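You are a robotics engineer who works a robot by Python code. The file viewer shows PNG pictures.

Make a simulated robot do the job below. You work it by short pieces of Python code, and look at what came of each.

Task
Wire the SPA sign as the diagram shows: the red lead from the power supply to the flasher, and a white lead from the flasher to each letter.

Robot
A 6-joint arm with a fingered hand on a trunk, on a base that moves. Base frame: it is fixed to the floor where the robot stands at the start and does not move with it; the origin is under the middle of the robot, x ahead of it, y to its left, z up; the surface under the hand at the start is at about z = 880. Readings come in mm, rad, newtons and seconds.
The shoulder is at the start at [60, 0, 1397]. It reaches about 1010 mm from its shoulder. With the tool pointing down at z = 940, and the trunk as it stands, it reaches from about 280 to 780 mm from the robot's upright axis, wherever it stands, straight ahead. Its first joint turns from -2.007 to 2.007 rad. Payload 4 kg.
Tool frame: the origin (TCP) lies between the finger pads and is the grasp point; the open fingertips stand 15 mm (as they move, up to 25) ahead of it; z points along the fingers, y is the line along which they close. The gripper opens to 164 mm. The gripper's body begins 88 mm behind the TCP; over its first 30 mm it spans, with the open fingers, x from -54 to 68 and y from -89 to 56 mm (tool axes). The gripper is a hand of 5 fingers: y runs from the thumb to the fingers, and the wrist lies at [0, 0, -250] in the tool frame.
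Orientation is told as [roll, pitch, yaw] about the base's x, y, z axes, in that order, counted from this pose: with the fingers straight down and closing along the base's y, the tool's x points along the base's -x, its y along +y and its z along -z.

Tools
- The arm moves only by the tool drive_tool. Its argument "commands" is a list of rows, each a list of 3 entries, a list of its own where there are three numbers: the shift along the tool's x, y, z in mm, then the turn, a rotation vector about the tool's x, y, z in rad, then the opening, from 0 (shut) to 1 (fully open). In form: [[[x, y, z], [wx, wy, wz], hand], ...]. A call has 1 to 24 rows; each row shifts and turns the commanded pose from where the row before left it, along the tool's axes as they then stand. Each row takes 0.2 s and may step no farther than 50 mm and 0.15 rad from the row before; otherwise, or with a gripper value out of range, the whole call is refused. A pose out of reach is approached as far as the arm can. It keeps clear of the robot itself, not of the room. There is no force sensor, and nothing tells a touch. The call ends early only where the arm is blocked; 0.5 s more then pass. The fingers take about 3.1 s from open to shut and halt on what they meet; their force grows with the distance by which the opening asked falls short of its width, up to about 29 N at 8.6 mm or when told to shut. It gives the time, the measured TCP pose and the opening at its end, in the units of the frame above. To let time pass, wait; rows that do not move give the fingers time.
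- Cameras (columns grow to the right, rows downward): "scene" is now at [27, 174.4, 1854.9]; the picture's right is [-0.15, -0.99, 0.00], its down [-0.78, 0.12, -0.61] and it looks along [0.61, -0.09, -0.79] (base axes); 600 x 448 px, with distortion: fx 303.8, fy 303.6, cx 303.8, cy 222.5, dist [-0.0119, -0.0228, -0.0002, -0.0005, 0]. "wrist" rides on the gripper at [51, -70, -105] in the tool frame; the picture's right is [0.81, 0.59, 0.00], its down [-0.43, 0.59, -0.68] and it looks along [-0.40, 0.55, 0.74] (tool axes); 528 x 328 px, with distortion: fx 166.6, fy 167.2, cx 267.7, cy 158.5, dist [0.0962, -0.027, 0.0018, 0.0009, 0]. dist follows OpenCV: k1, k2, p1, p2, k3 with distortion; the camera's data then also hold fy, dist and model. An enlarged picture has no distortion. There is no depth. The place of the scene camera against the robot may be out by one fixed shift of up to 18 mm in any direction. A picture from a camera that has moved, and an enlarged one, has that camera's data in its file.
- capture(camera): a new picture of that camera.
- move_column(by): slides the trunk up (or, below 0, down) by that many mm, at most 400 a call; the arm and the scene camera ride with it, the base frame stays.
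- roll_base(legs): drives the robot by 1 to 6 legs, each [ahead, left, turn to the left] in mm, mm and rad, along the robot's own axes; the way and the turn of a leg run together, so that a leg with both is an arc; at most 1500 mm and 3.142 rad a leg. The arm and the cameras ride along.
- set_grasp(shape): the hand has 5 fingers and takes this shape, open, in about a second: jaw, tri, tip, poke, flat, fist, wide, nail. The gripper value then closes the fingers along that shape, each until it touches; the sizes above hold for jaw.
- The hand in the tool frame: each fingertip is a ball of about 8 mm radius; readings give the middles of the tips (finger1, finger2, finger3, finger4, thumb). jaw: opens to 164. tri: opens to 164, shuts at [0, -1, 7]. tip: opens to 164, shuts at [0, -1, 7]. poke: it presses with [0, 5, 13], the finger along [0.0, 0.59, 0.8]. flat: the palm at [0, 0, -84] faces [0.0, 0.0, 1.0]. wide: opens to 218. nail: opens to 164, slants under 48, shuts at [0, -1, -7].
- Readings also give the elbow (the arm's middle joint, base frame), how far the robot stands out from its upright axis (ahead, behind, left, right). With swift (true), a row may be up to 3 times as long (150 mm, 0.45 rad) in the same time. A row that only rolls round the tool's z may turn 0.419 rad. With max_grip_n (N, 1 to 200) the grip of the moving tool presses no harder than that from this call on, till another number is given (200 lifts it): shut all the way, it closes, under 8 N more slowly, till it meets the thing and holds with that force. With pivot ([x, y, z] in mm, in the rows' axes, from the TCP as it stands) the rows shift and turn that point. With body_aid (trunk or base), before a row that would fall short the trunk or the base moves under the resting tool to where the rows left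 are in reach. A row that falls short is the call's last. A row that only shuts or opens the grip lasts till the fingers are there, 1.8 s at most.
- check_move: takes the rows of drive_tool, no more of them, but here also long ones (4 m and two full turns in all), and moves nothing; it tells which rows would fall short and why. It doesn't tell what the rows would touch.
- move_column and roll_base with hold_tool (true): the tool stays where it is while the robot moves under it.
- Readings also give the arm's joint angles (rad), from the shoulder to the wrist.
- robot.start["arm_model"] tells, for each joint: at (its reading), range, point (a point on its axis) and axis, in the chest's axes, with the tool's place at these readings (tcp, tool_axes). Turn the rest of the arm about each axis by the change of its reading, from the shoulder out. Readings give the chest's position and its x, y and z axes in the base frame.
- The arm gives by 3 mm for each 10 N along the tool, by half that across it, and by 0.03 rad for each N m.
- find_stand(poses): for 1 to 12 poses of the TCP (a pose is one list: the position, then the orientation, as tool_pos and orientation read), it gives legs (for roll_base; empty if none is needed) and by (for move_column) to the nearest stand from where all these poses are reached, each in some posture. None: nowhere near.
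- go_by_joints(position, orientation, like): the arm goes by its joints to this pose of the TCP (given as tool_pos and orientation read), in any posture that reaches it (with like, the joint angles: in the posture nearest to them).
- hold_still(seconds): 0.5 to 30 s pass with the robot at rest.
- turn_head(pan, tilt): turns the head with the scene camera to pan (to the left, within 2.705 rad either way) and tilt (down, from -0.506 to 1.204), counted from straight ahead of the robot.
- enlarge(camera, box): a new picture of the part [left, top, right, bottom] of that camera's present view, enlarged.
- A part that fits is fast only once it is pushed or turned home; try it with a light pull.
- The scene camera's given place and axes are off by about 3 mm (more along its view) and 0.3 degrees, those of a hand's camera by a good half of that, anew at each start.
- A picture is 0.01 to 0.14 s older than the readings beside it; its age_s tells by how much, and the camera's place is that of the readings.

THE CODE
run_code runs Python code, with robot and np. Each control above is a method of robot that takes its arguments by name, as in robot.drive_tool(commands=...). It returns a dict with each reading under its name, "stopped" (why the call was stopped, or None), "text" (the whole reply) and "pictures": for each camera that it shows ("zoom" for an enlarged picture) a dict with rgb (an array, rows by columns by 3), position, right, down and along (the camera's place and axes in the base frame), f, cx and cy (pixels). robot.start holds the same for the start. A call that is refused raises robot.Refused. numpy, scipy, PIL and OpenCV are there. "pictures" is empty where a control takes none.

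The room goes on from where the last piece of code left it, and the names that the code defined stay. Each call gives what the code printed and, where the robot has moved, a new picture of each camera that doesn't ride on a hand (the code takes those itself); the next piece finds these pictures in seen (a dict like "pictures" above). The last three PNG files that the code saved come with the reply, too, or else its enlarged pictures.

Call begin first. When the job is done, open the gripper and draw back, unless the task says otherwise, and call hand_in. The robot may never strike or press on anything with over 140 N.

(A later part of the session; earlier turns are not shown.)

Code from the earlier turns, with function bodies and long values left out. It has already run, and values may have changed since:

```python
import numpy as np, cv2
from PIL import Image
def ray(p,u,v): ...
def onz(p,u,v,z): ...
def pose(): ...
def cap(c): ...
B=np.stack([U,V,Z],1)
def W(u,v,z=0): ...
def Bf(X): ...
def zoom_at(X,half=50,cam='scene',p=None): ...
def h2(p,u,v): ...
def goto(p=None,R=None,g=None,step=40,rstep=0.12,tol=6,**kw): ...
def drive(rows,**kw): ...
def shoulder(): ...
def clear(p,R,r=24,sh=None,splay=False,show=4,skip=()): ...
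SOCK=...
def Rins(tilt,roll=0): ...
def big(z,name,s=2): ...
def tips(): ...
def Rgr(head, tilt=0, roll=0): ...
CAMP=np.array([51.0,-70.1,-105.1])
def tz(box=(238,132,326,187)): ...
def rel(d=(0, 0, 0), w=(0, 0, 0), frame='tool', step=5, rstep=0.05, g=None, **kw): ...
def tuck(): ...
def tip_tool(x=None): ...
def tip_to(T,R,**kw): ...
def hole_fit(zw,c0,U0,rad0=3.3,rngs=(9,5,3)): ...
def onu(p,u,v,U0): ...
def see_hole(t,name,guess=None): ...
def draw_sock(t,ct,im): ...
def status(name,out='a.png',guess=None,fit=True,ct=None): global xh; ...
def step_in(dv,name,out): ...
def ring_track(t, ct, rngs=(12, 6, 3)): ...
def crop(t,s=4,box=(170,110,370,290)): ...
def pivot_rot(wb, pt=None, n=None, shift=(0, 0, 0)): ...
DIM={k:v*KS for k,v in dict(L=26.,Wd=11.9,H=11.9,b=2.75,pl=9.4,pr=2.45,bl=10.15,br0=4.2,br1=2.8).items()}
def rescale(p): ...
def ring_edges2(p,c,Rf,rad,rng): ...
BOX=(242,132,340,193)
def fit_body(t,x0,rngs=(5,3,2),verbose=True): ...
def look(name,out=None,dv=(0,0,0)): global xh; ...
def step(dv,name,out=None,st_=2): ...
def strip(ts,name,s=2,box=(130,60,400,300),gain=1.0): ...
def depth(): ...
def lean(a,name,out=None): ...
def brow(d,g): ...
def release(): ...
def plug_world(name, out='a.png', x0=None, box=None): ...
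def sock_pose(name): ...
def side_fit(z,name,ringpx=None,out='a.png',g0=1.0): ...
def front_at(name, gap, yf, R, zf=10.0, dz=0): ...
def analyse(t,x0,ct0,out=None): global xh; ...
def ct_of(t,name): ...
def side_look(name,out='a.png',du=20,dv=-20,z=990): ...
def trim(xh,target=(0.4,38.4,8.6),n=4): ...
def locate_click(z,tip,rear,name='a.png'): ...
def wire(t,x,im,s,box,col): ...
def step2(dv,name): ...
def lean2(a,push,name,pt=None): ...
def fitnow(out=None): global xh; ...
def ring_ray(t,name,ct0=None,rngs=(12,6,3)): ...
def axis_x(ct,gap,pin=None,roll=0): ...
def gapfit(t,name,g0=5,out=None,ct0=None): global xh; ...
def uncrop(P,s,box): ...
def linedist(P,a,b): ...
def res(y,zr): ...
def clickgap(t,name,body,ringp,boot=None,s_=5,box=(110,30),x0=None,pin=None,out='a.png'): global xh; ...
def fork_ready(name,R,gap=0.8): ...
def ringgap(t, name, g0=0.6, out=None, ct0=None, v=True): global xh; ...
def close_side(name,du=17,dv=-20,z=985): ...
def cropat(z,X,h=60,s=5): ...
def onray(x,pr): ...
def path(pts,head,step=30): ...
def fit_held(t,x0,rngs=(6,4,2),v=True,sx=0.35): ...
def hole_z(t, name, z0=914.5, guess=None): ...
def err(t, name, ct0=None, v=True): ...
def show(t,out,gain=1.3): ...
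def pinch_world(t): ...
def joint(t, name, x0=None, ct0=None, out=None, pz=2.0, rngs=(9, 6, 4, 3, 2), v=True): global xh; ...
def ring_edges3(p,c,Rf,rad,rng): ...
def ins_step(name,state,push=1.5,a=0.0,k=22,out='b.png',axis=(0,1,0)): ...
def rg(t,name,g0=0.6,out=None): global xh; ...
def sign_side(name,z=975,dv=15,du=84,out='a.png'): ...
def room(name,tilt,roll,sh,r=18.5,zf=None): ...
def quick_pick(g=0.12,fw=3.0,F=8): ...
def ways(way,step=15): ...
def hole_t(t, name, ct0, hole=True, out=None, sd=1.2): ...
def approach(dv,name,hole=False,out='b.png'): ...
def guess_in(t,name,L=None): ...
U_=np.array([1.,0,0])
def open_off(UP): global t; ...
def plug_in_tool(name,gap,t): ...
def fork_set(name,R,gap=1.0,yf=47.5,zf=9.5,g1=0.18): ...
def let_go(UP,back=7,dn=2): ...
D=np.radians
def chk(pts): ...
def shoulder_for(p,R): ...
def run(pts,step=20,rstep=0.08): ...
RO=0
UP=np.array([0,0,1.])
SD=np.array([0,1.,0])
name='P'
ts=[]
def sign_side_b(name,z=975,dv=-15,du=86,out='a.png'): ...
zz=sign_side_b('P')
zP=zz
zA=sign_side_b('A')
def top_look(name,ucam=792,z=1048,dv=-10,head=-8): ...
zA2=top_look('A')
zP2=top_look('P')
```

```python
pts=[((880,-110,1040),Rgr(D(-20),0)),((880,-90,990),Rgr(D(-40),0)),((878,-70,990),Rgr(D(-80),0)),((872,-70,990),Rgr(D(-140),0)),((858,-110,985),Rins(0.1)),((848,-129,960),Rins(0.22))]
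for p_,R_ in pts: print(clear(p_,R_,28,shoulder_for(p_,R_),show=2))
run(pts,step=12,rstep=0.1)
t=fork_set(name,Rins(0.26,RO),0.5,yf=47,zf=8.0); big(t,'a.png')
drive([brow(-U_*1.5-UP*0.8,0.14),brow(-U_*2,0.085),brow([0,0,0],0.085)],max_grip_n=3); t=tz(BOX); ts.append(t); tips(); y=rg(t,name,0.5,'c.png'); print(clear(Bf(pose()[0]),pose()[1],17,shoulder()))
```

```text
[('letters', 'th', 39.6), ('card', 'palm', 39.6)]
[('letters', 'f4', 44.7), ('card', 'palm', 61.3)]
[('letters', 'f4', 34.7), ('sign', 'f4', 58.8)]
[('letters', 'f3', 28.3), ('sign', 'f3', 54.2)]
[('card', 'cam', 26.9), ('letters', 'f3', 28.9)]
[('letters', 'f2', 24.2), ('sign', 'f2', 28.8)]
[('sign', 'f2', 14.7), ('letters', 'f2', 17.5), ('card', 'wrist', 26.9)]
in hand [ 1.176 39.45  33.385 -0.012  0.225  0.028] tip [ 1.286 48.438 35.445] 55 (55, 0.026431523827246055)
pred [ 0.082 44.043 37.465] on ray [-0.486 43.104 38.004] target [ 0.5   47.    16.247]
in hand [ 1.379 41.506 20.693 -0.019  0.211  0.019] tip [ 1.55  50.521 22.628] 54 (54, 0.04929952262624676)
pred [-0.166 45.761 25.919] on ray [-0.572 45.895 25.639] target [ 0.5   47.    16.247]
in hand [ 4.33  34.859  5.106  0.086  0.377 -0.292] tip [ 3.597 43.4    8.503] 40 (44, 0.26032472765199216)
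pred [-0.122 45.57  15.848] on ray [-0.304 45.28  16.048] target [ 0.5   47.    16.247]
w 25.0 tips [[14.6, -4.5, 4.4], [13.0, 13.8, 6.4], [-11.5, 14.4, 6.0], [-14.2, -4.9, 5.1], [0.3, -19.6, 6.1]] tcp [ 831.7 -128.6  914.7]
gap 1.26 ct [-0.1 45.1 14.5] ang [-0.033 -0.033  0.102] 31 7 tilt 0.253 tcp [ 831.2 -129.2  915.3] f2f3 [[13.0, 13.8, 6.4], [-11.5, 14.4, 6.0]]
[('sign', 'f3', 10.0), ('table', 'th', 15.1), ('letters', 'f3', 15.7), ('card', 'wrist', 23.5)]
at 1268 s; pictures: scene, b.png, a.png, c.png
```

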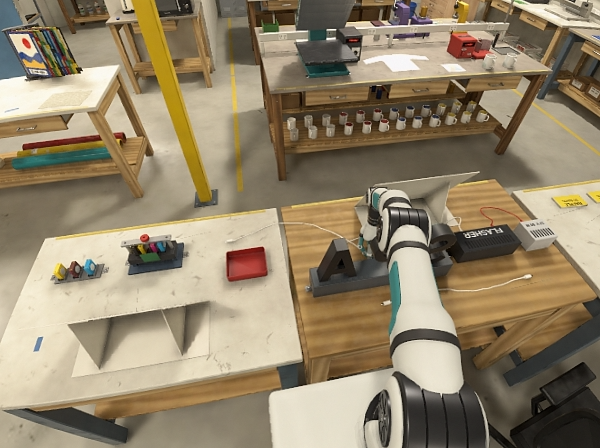

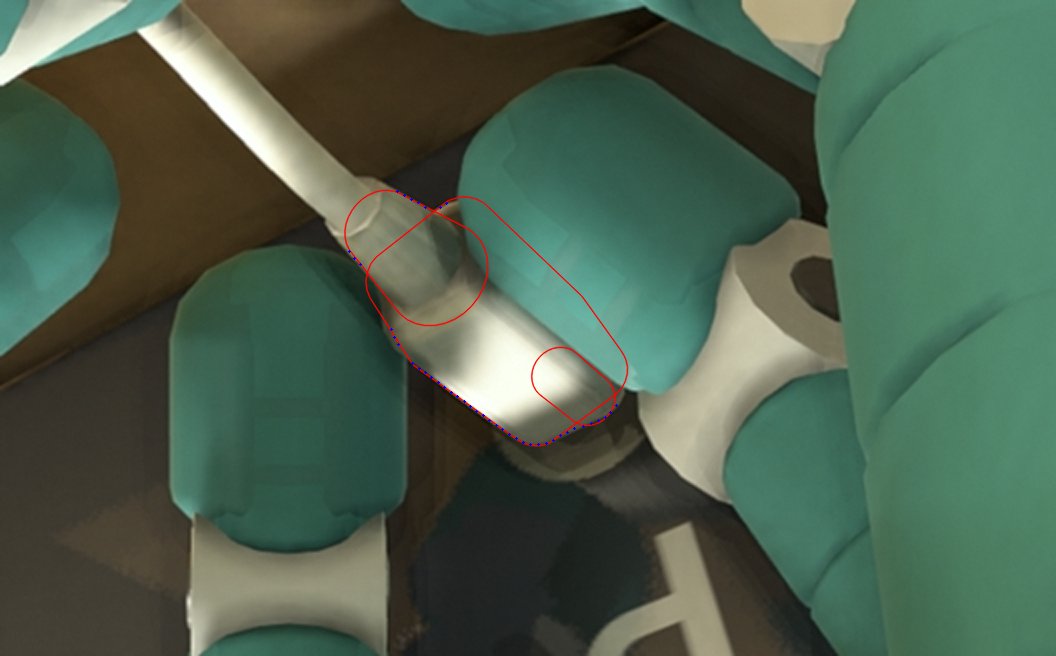

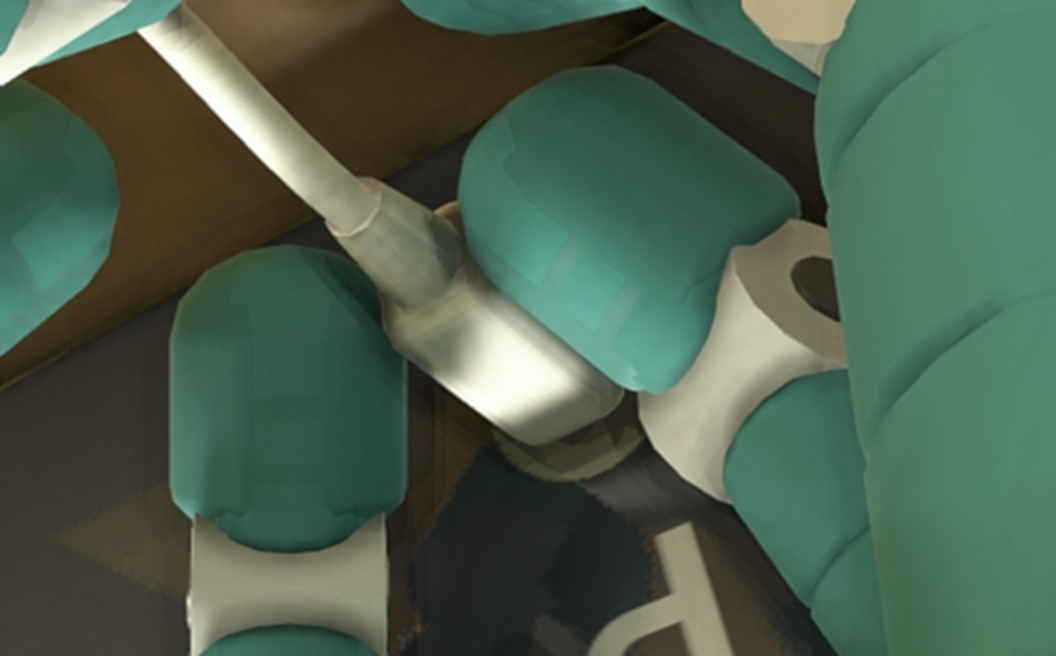

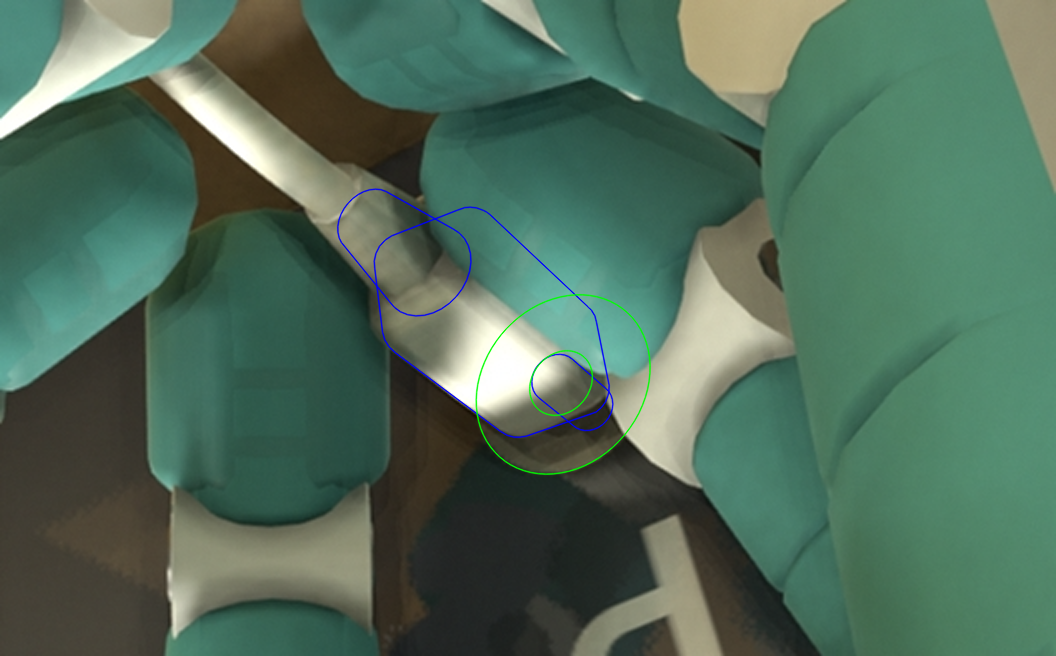

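```python
n0=len(ts); cts=[y[:3]]
for i in range(5):
    rel(-U_*2.2+UP*0.5,frame='bench',step=2.5); t=tz(BOX); ts.append(t); y=rg(t,name,0.3); cts.append(y[:3])
for dv in [-U_+UP*2,-U_-SD*2.5+UP*0.5,SD*5,-SD*2.5+UP*0.5,-U_+UP*1.5,-UP*3]:
    rel(dv,frame='bench',step=2.5); t=tz(BOX); ts.append(t); y=rg(t,name,0.3,'b.png'); cts.append(y[:3])
ims=[np.clip(cropat(tt,c_,50,4).astype(float)*1.6,0,255).astype(np.uint8) for tt,c_ in zip(ts[n0-1:],cts)]
Image.fromarray(np.vstack([np.hstack(ims[i:i+4]) for i in (0,4,8)])).save('c.png'); print(clear(Bf(pose()[0]),pose()[1],14,shoulder()))
```

```text
gap 0.88 ct [ 1.1 41.9 13.3] ang [-0.004  0.013  0.077] 24 7 tilt 0.252 tcp [ 828.4 -127.6  917.6] f2f3 [[13.1, 13.1, 4.7], [-10.8, 11.9, 5.4]]
gap 1.14 ct [-0.2 42.3 15. ] ang [-0.057 -0.02   0.076] 29 7 tilt 0.249 tcp [ 828.1 -128.5  917.3] f2f3 [[13.1, 11.9, 5.0], [-11.8, 11.1, 5.3]]
gap 0.46 ct [ 1.  37.8 12.4] ang [-0.012  0.034  0.073] 25 7 tilt 0.249 tcp [ 824.1 -128.   917. ] f2f3 [[12.3, 11.2, 4.8], [-11.9, 10.7, 4.9]]
gap 0.25 ct [ 1.1 35.3 12.4] ang [-0.003  0.053  0.06 ] 26 5 tilt 0.249 tcp [ 822.5 -128.2  918.3] f2f3 [[12.5, 11.0, 5.0], [-11.9, 10.7, 4.9]]
gap 0.19 ct [ 0.6 34.3 12.9] ang [-0.002  0.051  0.04 ] 25 5 tilt 0.249 tcp [ 822.3 -128.4  918.5] f2f3 [[12.5, 11.0, 5.0], [-11.9, 10.7, 4.9]]
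gap -0.18 ct [ 1.1 31.8 13.2] ang [0.006 0.058 0.065] 26 6 tilt 0.251 tcp [ 821.6 -128.4  920.4] f2f3 [[12.5, 11.0, 5.0], [-11.9, 10.7, 4.9]]
gap -0.29 ct [ 0.1 31.7 14.2] ang [0.001 0.07  0.058] 25 8 tilt 0.252 tcp [ 818.9 -129.3  921.4] f2f3 [[11.8, 9.2, 4.9], [-13.4, 10.1, 4.8]]
gap -0.33 ct [ 0.9 32.1 15.2] ang [0.022 0.022 0.032] 29 4 tilt 0.253 tcp [ 821.2 -128.5  920.8] f2f3 [[13.3, 8.9, 5.5], [-11.7, 8.4, 5.2]]
gap -0.35 ct [ 0.7 32.8 16. ] ang [0.001 0.011 0.092] 33 4 tilt 0.252 tcp [ 821.2 -128.5  920.9] f2f3 [[13.3, 8.9, 5.5], [-11.7, 8.4, 5.2]]
gap -0.62 ct [ 0.5 31.8 16.3] ang [0.001 0.004 0.15 ] 31 5 tilt 0.251 tcp [ 820.2 -127.4  922.4] f2f3 [[13.3, 8.9, 5.5], [-11.7, 8.4, 5.2]]
gap -0.38 ct [ 0.1 32.2 16.5] ang [-0.006  0.014  0.108] 23 5 tilt 0.253 tcp [ 820.2 -127.8  922.1] f2f3 [[12.2, 9.1, 4.8], [-11.7, 8.4, 5.2]]
[('sign', 'f3', 2.4), ('letters', 'f3', 6.6), ('table', 'th', 22.9), ('card', 'wrist', 35.2)]
at 1289 s; pictures: scene, b.png, c.png
```

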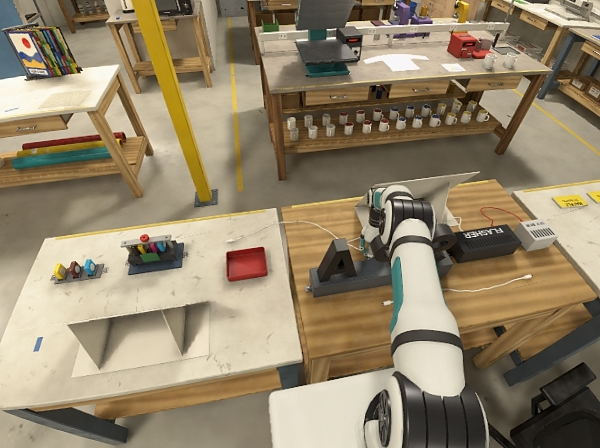

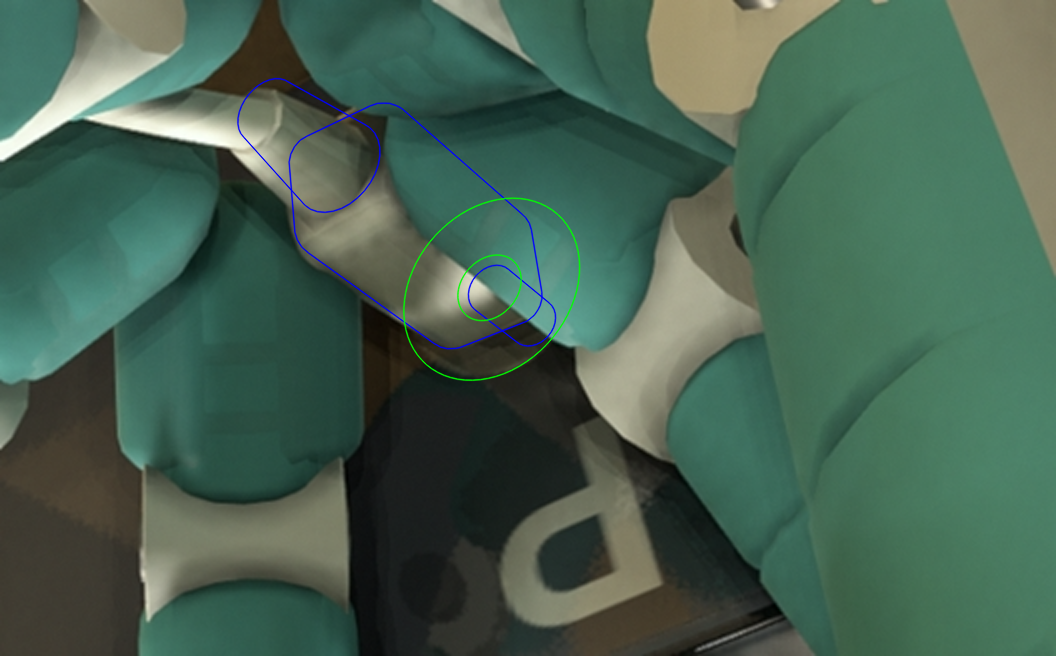

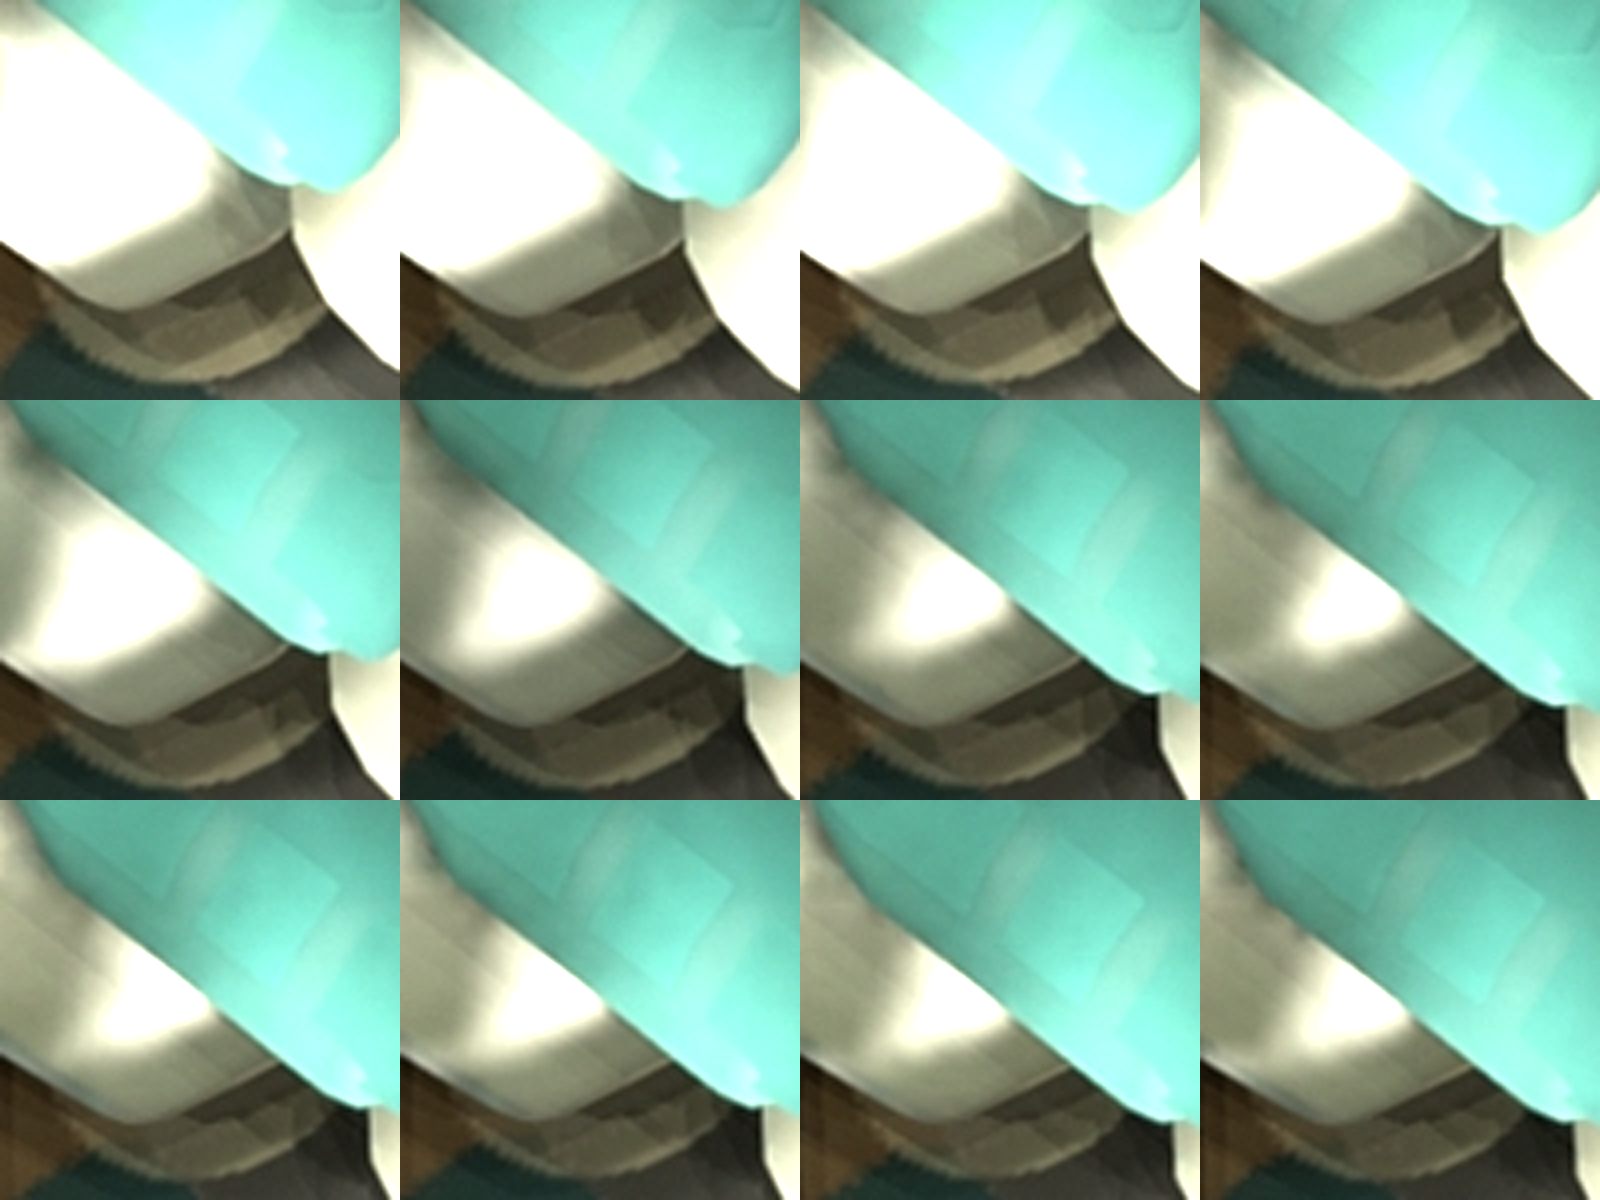

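```python
let_go(UP); t=tz(BOX); y=rg(t,name,0.0,'b.png')
pts=[((858,-110,985),Rins(0.1)),((872,-70,990),Rgr(D(-140),0)),((878,-70,1000),Rgr(D(-80),0)),((880,-100,1048),Rgr(D(-20),0))]
run(pts,step=12,rstep=0.1); zP3=top_look('P'); big(zP3,'a.png'); w=cap('wrist'); big(w,'c.png')
```

```text
w 21.3 tips [[12.3, -4.8, 5.3], [12.8, 10.1, 5.1], [-12.0, 11.3, 5.4], [-12.8, -4.3, 5.0], [0.0, -16.0, 4.9]] tcp [ 821.4 -129.1  918.5]
w 39.9 tips [[26.1, -8.8, 5.8], [16.2, 22.1, 5.5], [-17.0, 21.6, 6.2], [-26.3, -8.8, 6.0], [0.2, -26.9, 6.7]] tcp [ 836.9 -127.6  942.5]
gap 1.98 ct [ 1.2 41.3 39.1] ang [-0.014  0.037  0.146] 50 13 tilt 0.256 tcp [ 836.6 -128.7  942.6] f2f3 [[16.2, 22.1, 5.5], [-17.0, 21.6, 6.2]]
[ 854.32 -139.5  1048.  ] [('letters', 'th', 11.1), ('card', 'palm', 60.6), ('sign', 'th', 89.7), ('table', 'f1', 152.5)]
cam [ 790.838  -81.802 1154.   ]
at 1302 s; pictures: scene, b.png, a.png, c.png
```

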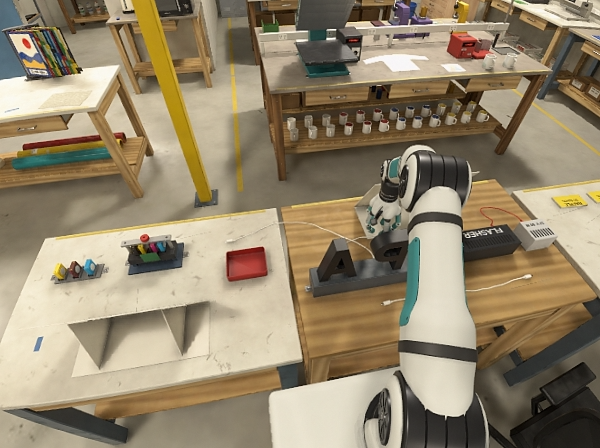

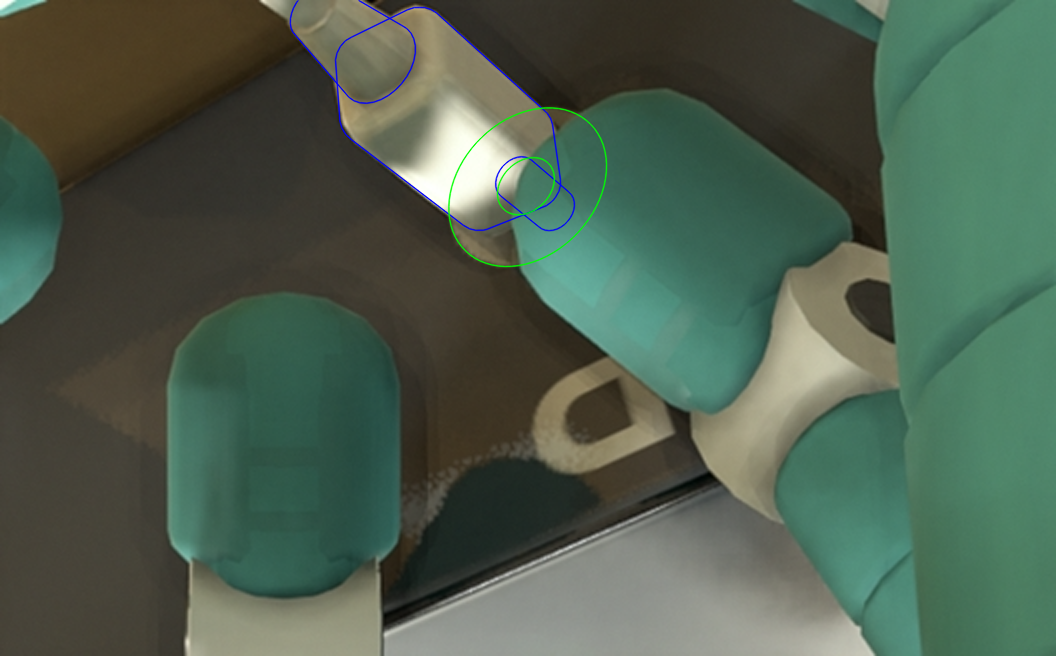

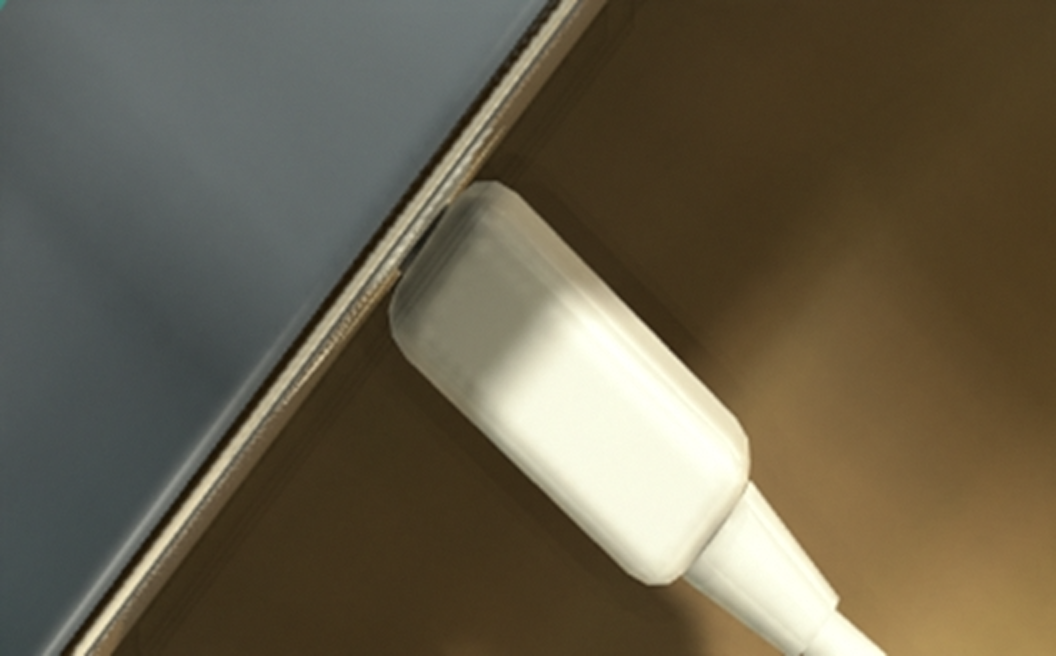

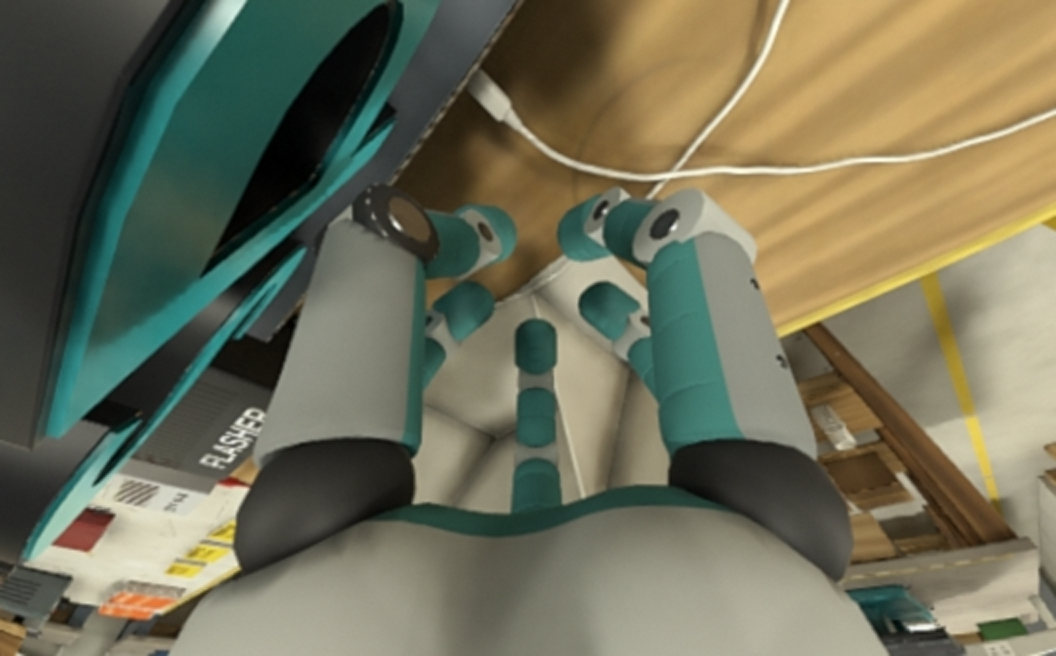

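```python
R=Rgr(D(-8)); goto(W(885,-60,1040),R,step=12); p_=np.array([880,-10,962.]); print(clear(p_,R,28,shoulder_for(p_,R))); goto(W(*p_),R,step=12)
w=cap('wrist'); print(Bf(w['position'])); big(w,'c.png'); zP4=zoom_at(W(800,-129.5,914.5),40,'wrist',w); big(zP4,'a.png')
```

```text
[('letters', 'cam', 15.4), ('sign', 'th', 45.9), ('table', 'f1', 66.5), ('card', 'wrist', 121.9)]
[ 816.791   50.718 1066.7  ]
at 1307 s; pictures: scene, c.png, a.png
```

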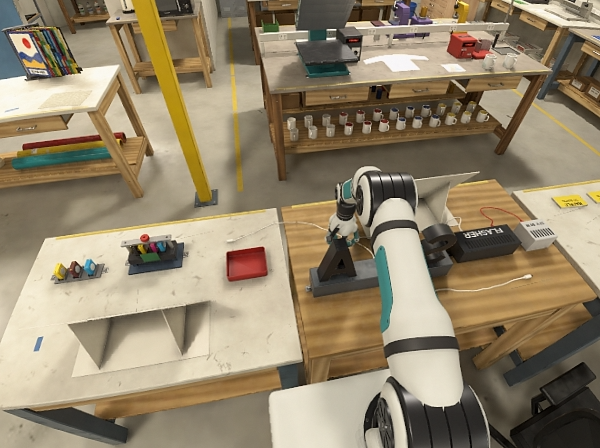

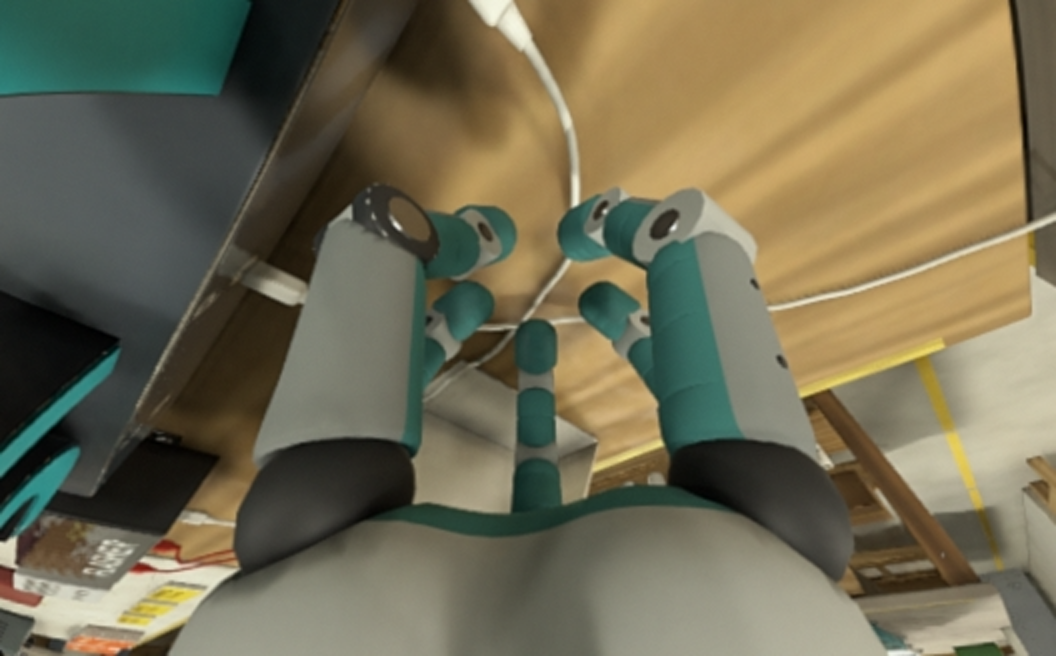

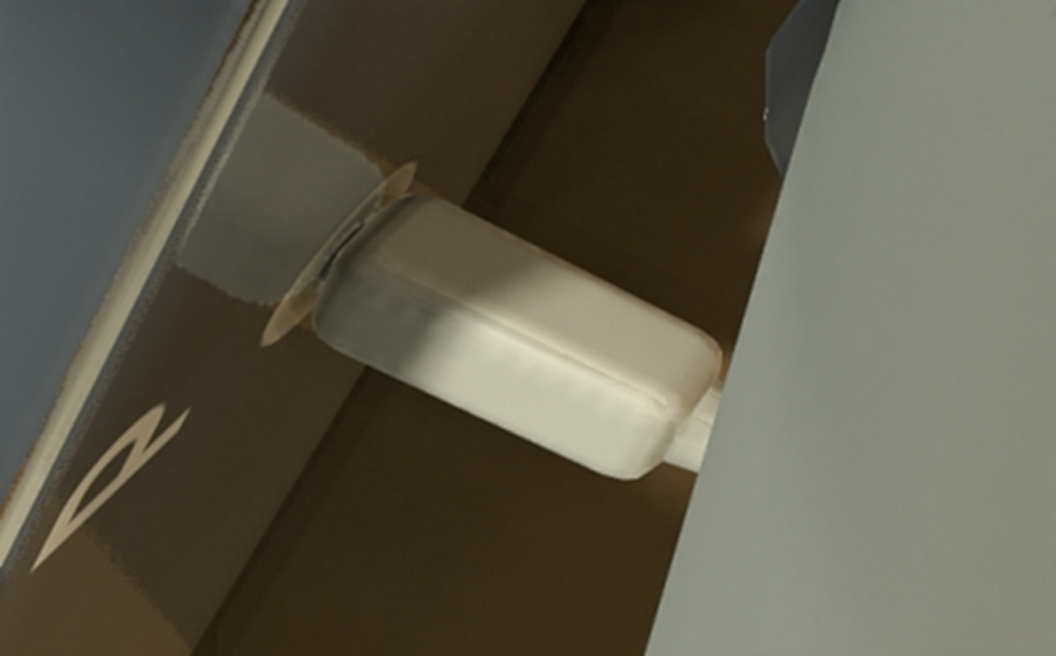

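```python
def nplane(z,a,b):
    r1=ray(*h2(z,*a))[1]; r2=ray(*h2(z,*b))[1]; n=np.cross(r1,r2); n=Bf(n/np.linalg.norm(n)); return n*np.sign(n[2] if abs(n[2])>abs(n[1]) else n[1])
ns=[nplane(zP4,(432,195),(700,333)),nplane(zP4,(335,350),(615,478)),nplane(zP3,(405,355),(640,577)),nplane(zP3,(505,190),(738,423))]
A_=np.array(ns); sol=np.linalg.lstsq(A_[:,1:],-A_[:,0],rcond=None)[0]; print(A_.round(3),'axis dv/du,dz/du',sol)
Image.fromarray(np.clip(crop(zP4,8,(110,60,250,190)).astype(float)*1.6,0,255).astype(np.uint8)).save('a.png')
Image.fromarray(np.clip(np.hstack([crop(zP3,8,(160,70,270,190)),crop(zP2,8,(160,45,270,165))]).astype(float)*1.4,0,255).astype(np.uint8)).save('b.png')
```

```text
[[ 0.042 -0.668  0.743]
 [ 0.059 -0.622  0.781]
 [-0.072  0.971 -0.227]
 [-0.07   0.982 -0.177]] axis dv/du,dz/du [ 0.071 -0.006]
at 1307 s; pictures: a.png, b.png
```

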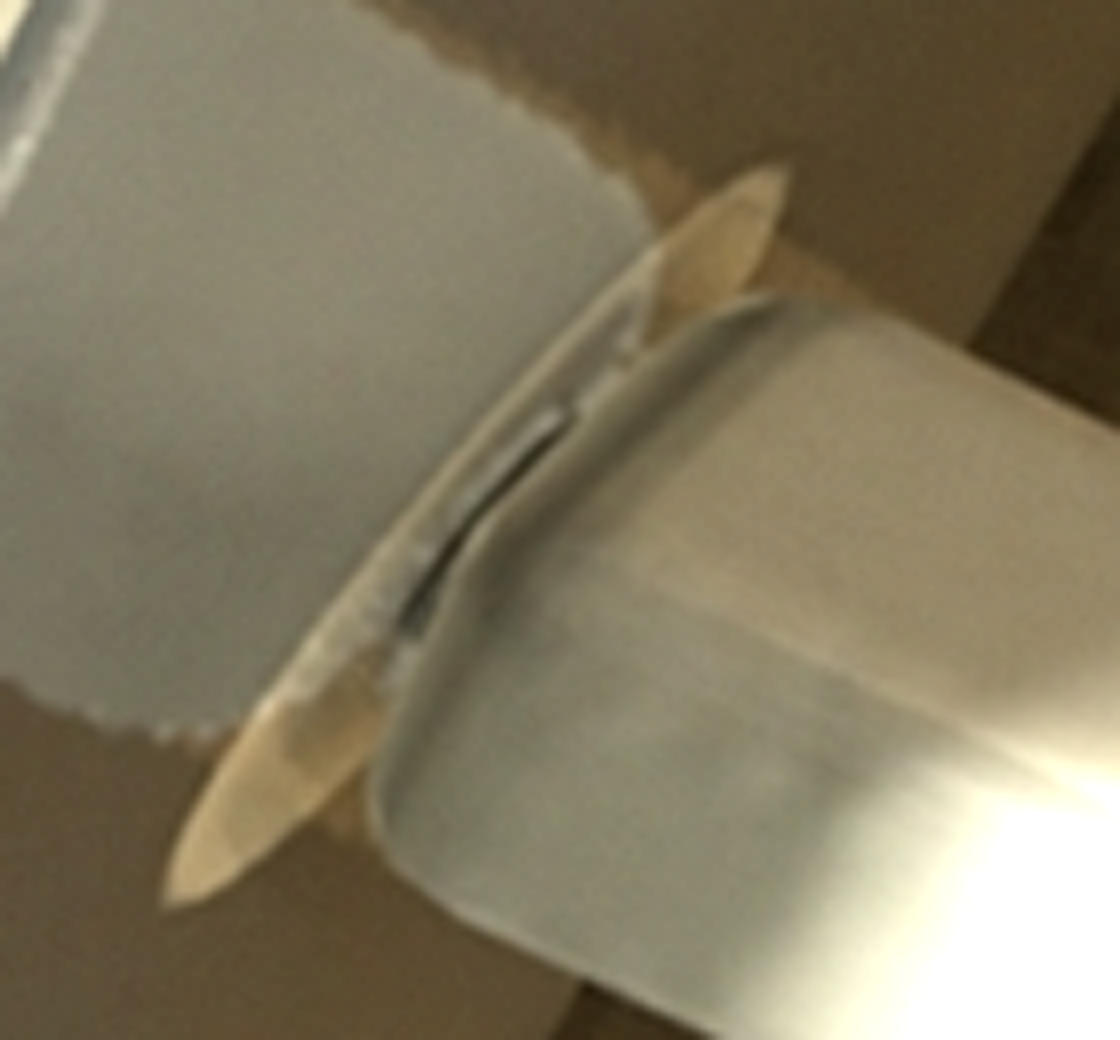

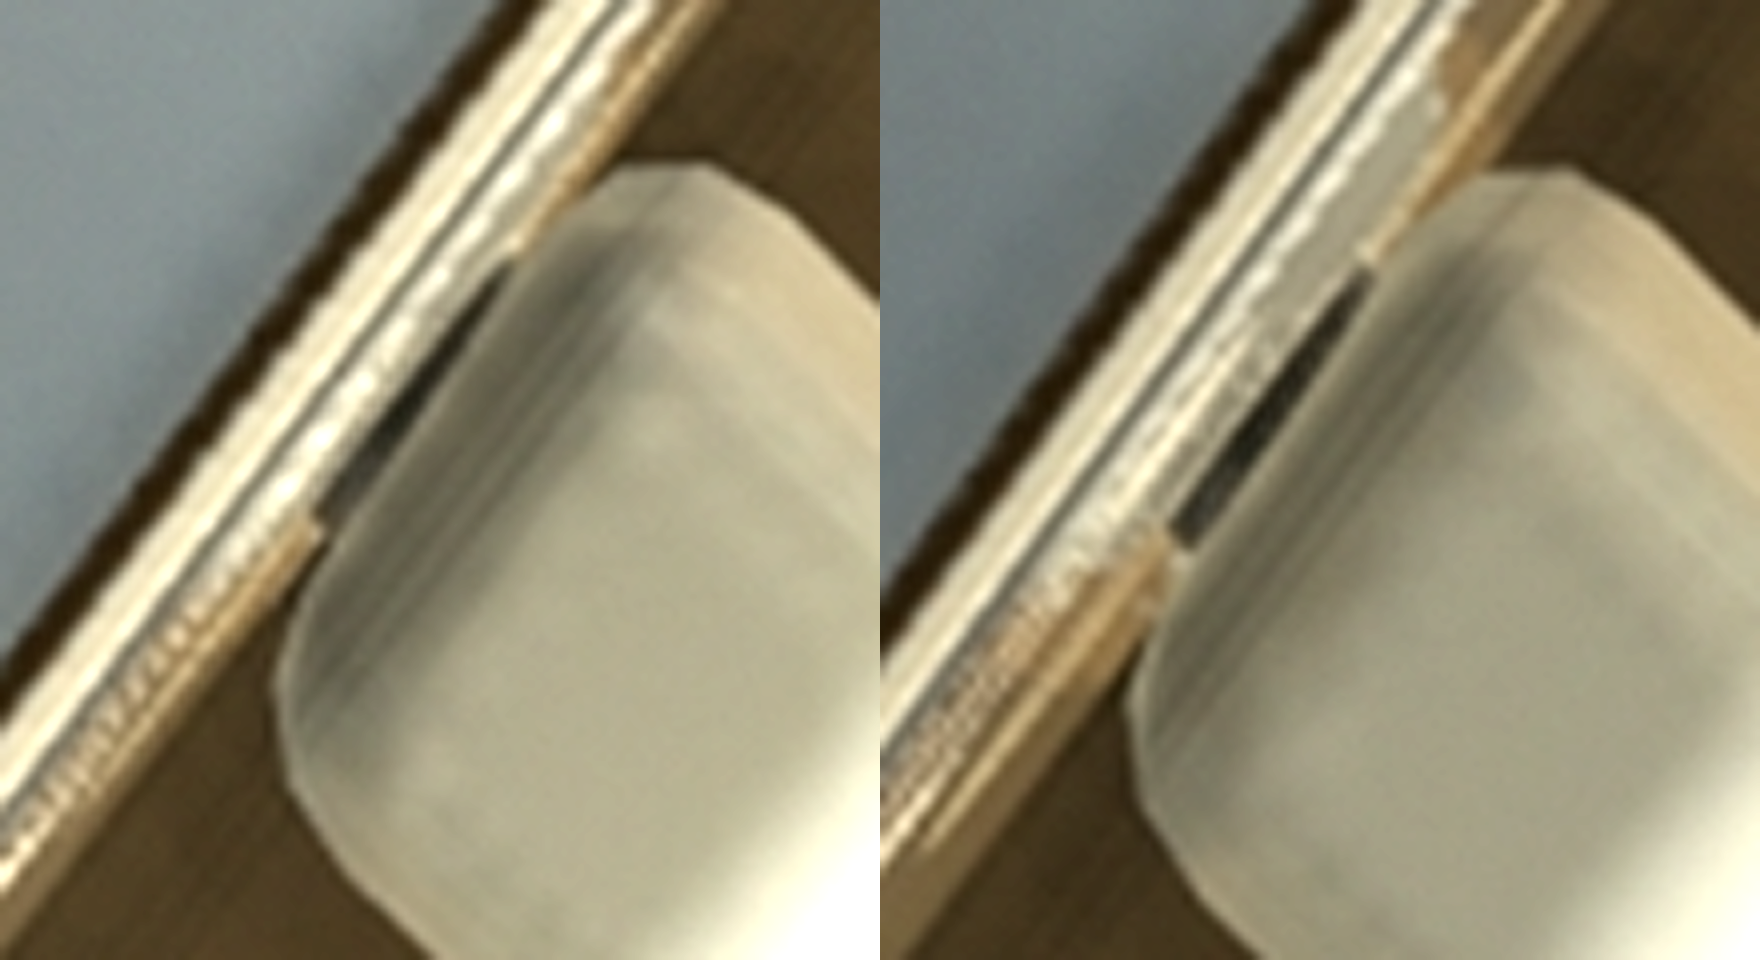

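```python
pts=[((884,-40,990),Rgr(D(-20),0)),((880,-70,990),Rgr(D(-80),0)),((872,-70,990),Rgr(D(-140),0)),((858,-110,985),Rins(0.1)),((848,-129,960),Rins(0.22))]
run(pts,step=12,rstep=0.1)
t=fork_set(name,Rins(0.27,RO),0.3,yf=42,zf=9.5,g1=0.19); print(clear(Bf(pose()[0]),pose()[1],24,shoulder()))
drive([brow(-U_*2-UP*0.5,0.15),brow(-U_*2.5,0.12),brow([0,0,0],0.12)],max_grip_n=2); n0=len(ts); t=tz(BOX); ts.append(t); tips(); y=rg(t,name,0.3,'b.png'); cts=[y[:3]]; print(clear(Bf(pose()[0]),pose()[1],18,shoulder()))
```

```text
[('sign', 'f3', 10.3), ('letters', 'f2', 13.2), ('card', 'wrist', 29.3)]
in hand [ 1.625 30.661 32.864 -0.032  0.28  -0.004] tip [ 1.912 39.518 35.413] 51 (52, 0.034291145958374354)
pred [-0.158 35.253 38.778] on ray [-0.509 35.015 38.826] target [ 0.5   42.    16.696]
in hand [ 1.587 36.227 21.698 -0.047  0.252  0.041] tip [ 2.005 45.147 23.999] 63 (64, 0.017654534322471275)
pred [-0.731 41.01  26.077] on ray [-0.365 40.428 26.708] target [ 0.5   42.    16.696]
in hand [ 2.005 38.939 13.267 -0.07   0.17   0.131] tip [ 2.639 48.006 14.826] 59 (60, 0.22059900942669686)
pred [ 0.596 42.21  16.865] on ray [ 0.531 42.22  16.828] target [ 0.5   42.    16.696]
[('sign', 'f2', 6.3), ('letters', 'f2', 11.8), ('table', 'th', 17.1), ('card', 'wrist', 22.2)]
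w 22.8 tips [[15.5, -4.9, 5.6], [12.7, 14.4, 7.2], [-12.3, 14.5, 6.1], [-17.2, -5.8, 5.6], [0.1, -20.3, 6.4]] tcp [ 825.8 -128.7  918.4]
gap 0.65 ct [ 0.8 36.8 13.2] ang [ 0.037 -0.028  0.064] 34 3 tilt 0.264 tcp [ 824.4 -127.7  918.3] f2f3 [[12.7, 14.4, 7.2], [-12.3, 14.5, 6.1]]
[('sign', 'f2', 4.7), ('letters', 'f2', 9.8), ('table', 'th', 18.4), ('card', 'wrist', 27.3)]
at 1320 s; pictures: scene, b.png
```

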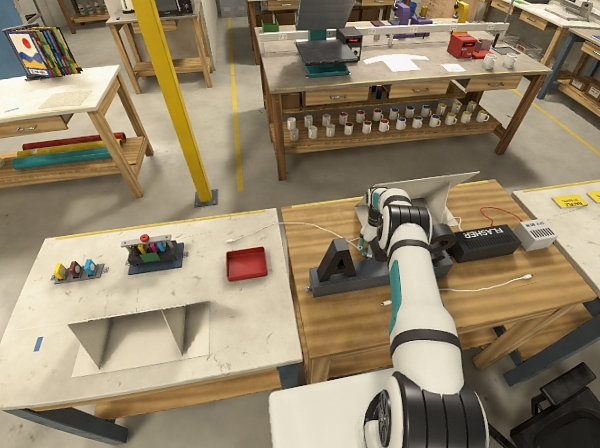

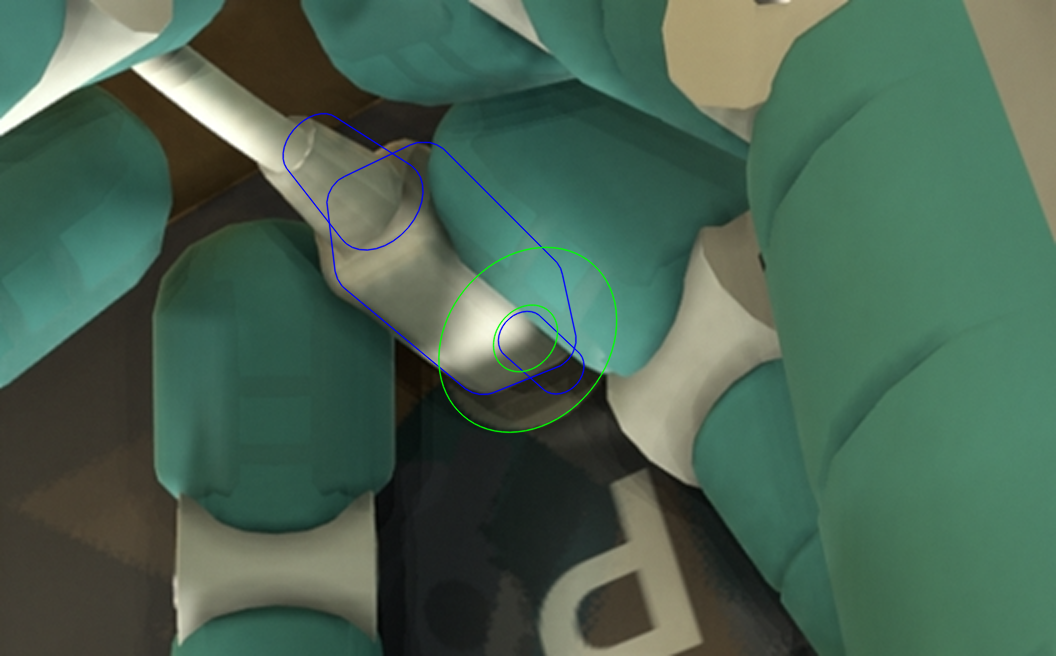

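```python
for dv in [-U_*2+UP*0.5,-U_*2+UP*0.5,U_*1.5,U_*1.5,U_*1.5,U_*1.5,U_*1.5]:
    rel(dv,frame='bench',step=2.5); t=tz(BOX); ts.append(t); y=rg(t,name,0.3,'b.png'); cts.append(y[:3])
ims=[np.clip(cropat(tt,c_+[0,-8,-2],80,2.5).astype(float)*1.4,0,255).astype(np.uint8) for tt,c_ in zip(ts[n0:],cts)]
Image.fromarray(np.vstack([np.hstack(ims[i:i+4]) for i in (0,4)])).save('c.png')
```

```text
gap 1.18 ct [ 1.9 34.1 11.3] ang [ 0.019  0.021 -0.063] 26 4 tilt 0.264 tcp [ 824.1 -129.   918.7] f2f3 [[12.2, 14.5, 5.9], [-12.0, 13.1, 6.5]]
gap 0.71 ct [ 1.8 32.9 11.7] ang [ 0.023  0.043 -0.001] 27 4 tilt 0.264 tcp [ 823.2 -129.3  918.9] f2f3 [[12.4, 12.7, 6.2], [-13.6, 13.2, 5.2]]
gap 0.8 ct [ 1.7 32.7 12.1] ang [ 0.024  0.04  -0.005] 27 4 tilt 0.265 tcp [ 823.  -129.3  919.3] f2f3 [[13.0, 13.1, 6.7], [-13.4, 12.6, 5.5]]
gap 0.98 ct [ 1.8 34.4 13.1] ang [ 0.018  0.032 -0.039] 25 4 tilt 0.261 tcp [ 824.3 -128.7  919.7] f2f3 [[12.5, 14.5, 6.6], [-11.6, 15.2, 8.3]]
gap 1.02 ct [ 1.9 35.  12.2] ang [ 0.019  0.03  -0.035] 25 4 tilt 0.266 tcp [ 824.8 -127.9  918.4] f2f3 [[11.4, 16.3, 7.2], [-11.5, 15.6, 7.1]]
gap 1.18 ct [ 1.5 36.1 12.6] ang [ 0.025  0.022 -0.063] 24 4 tilt 0.263 tcp [ 826.4 -129.   918.6] f2f3 [[11.8, 16.1, 7.0], [-12.6, 15.5, 8.3]]
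gap 1.27 ct [ 1.9 36.2 12.5] ang [ 0.024  0.024 -0.071] 24 4 tilt 0.264 tcp [ 826.7 -128.7  918.4] f2f3 [[11.6, 16.2, 6.9], [-12.6, 15.5, 8.3]]
at 1325 s; pictures: scene, b.png, c.png
```

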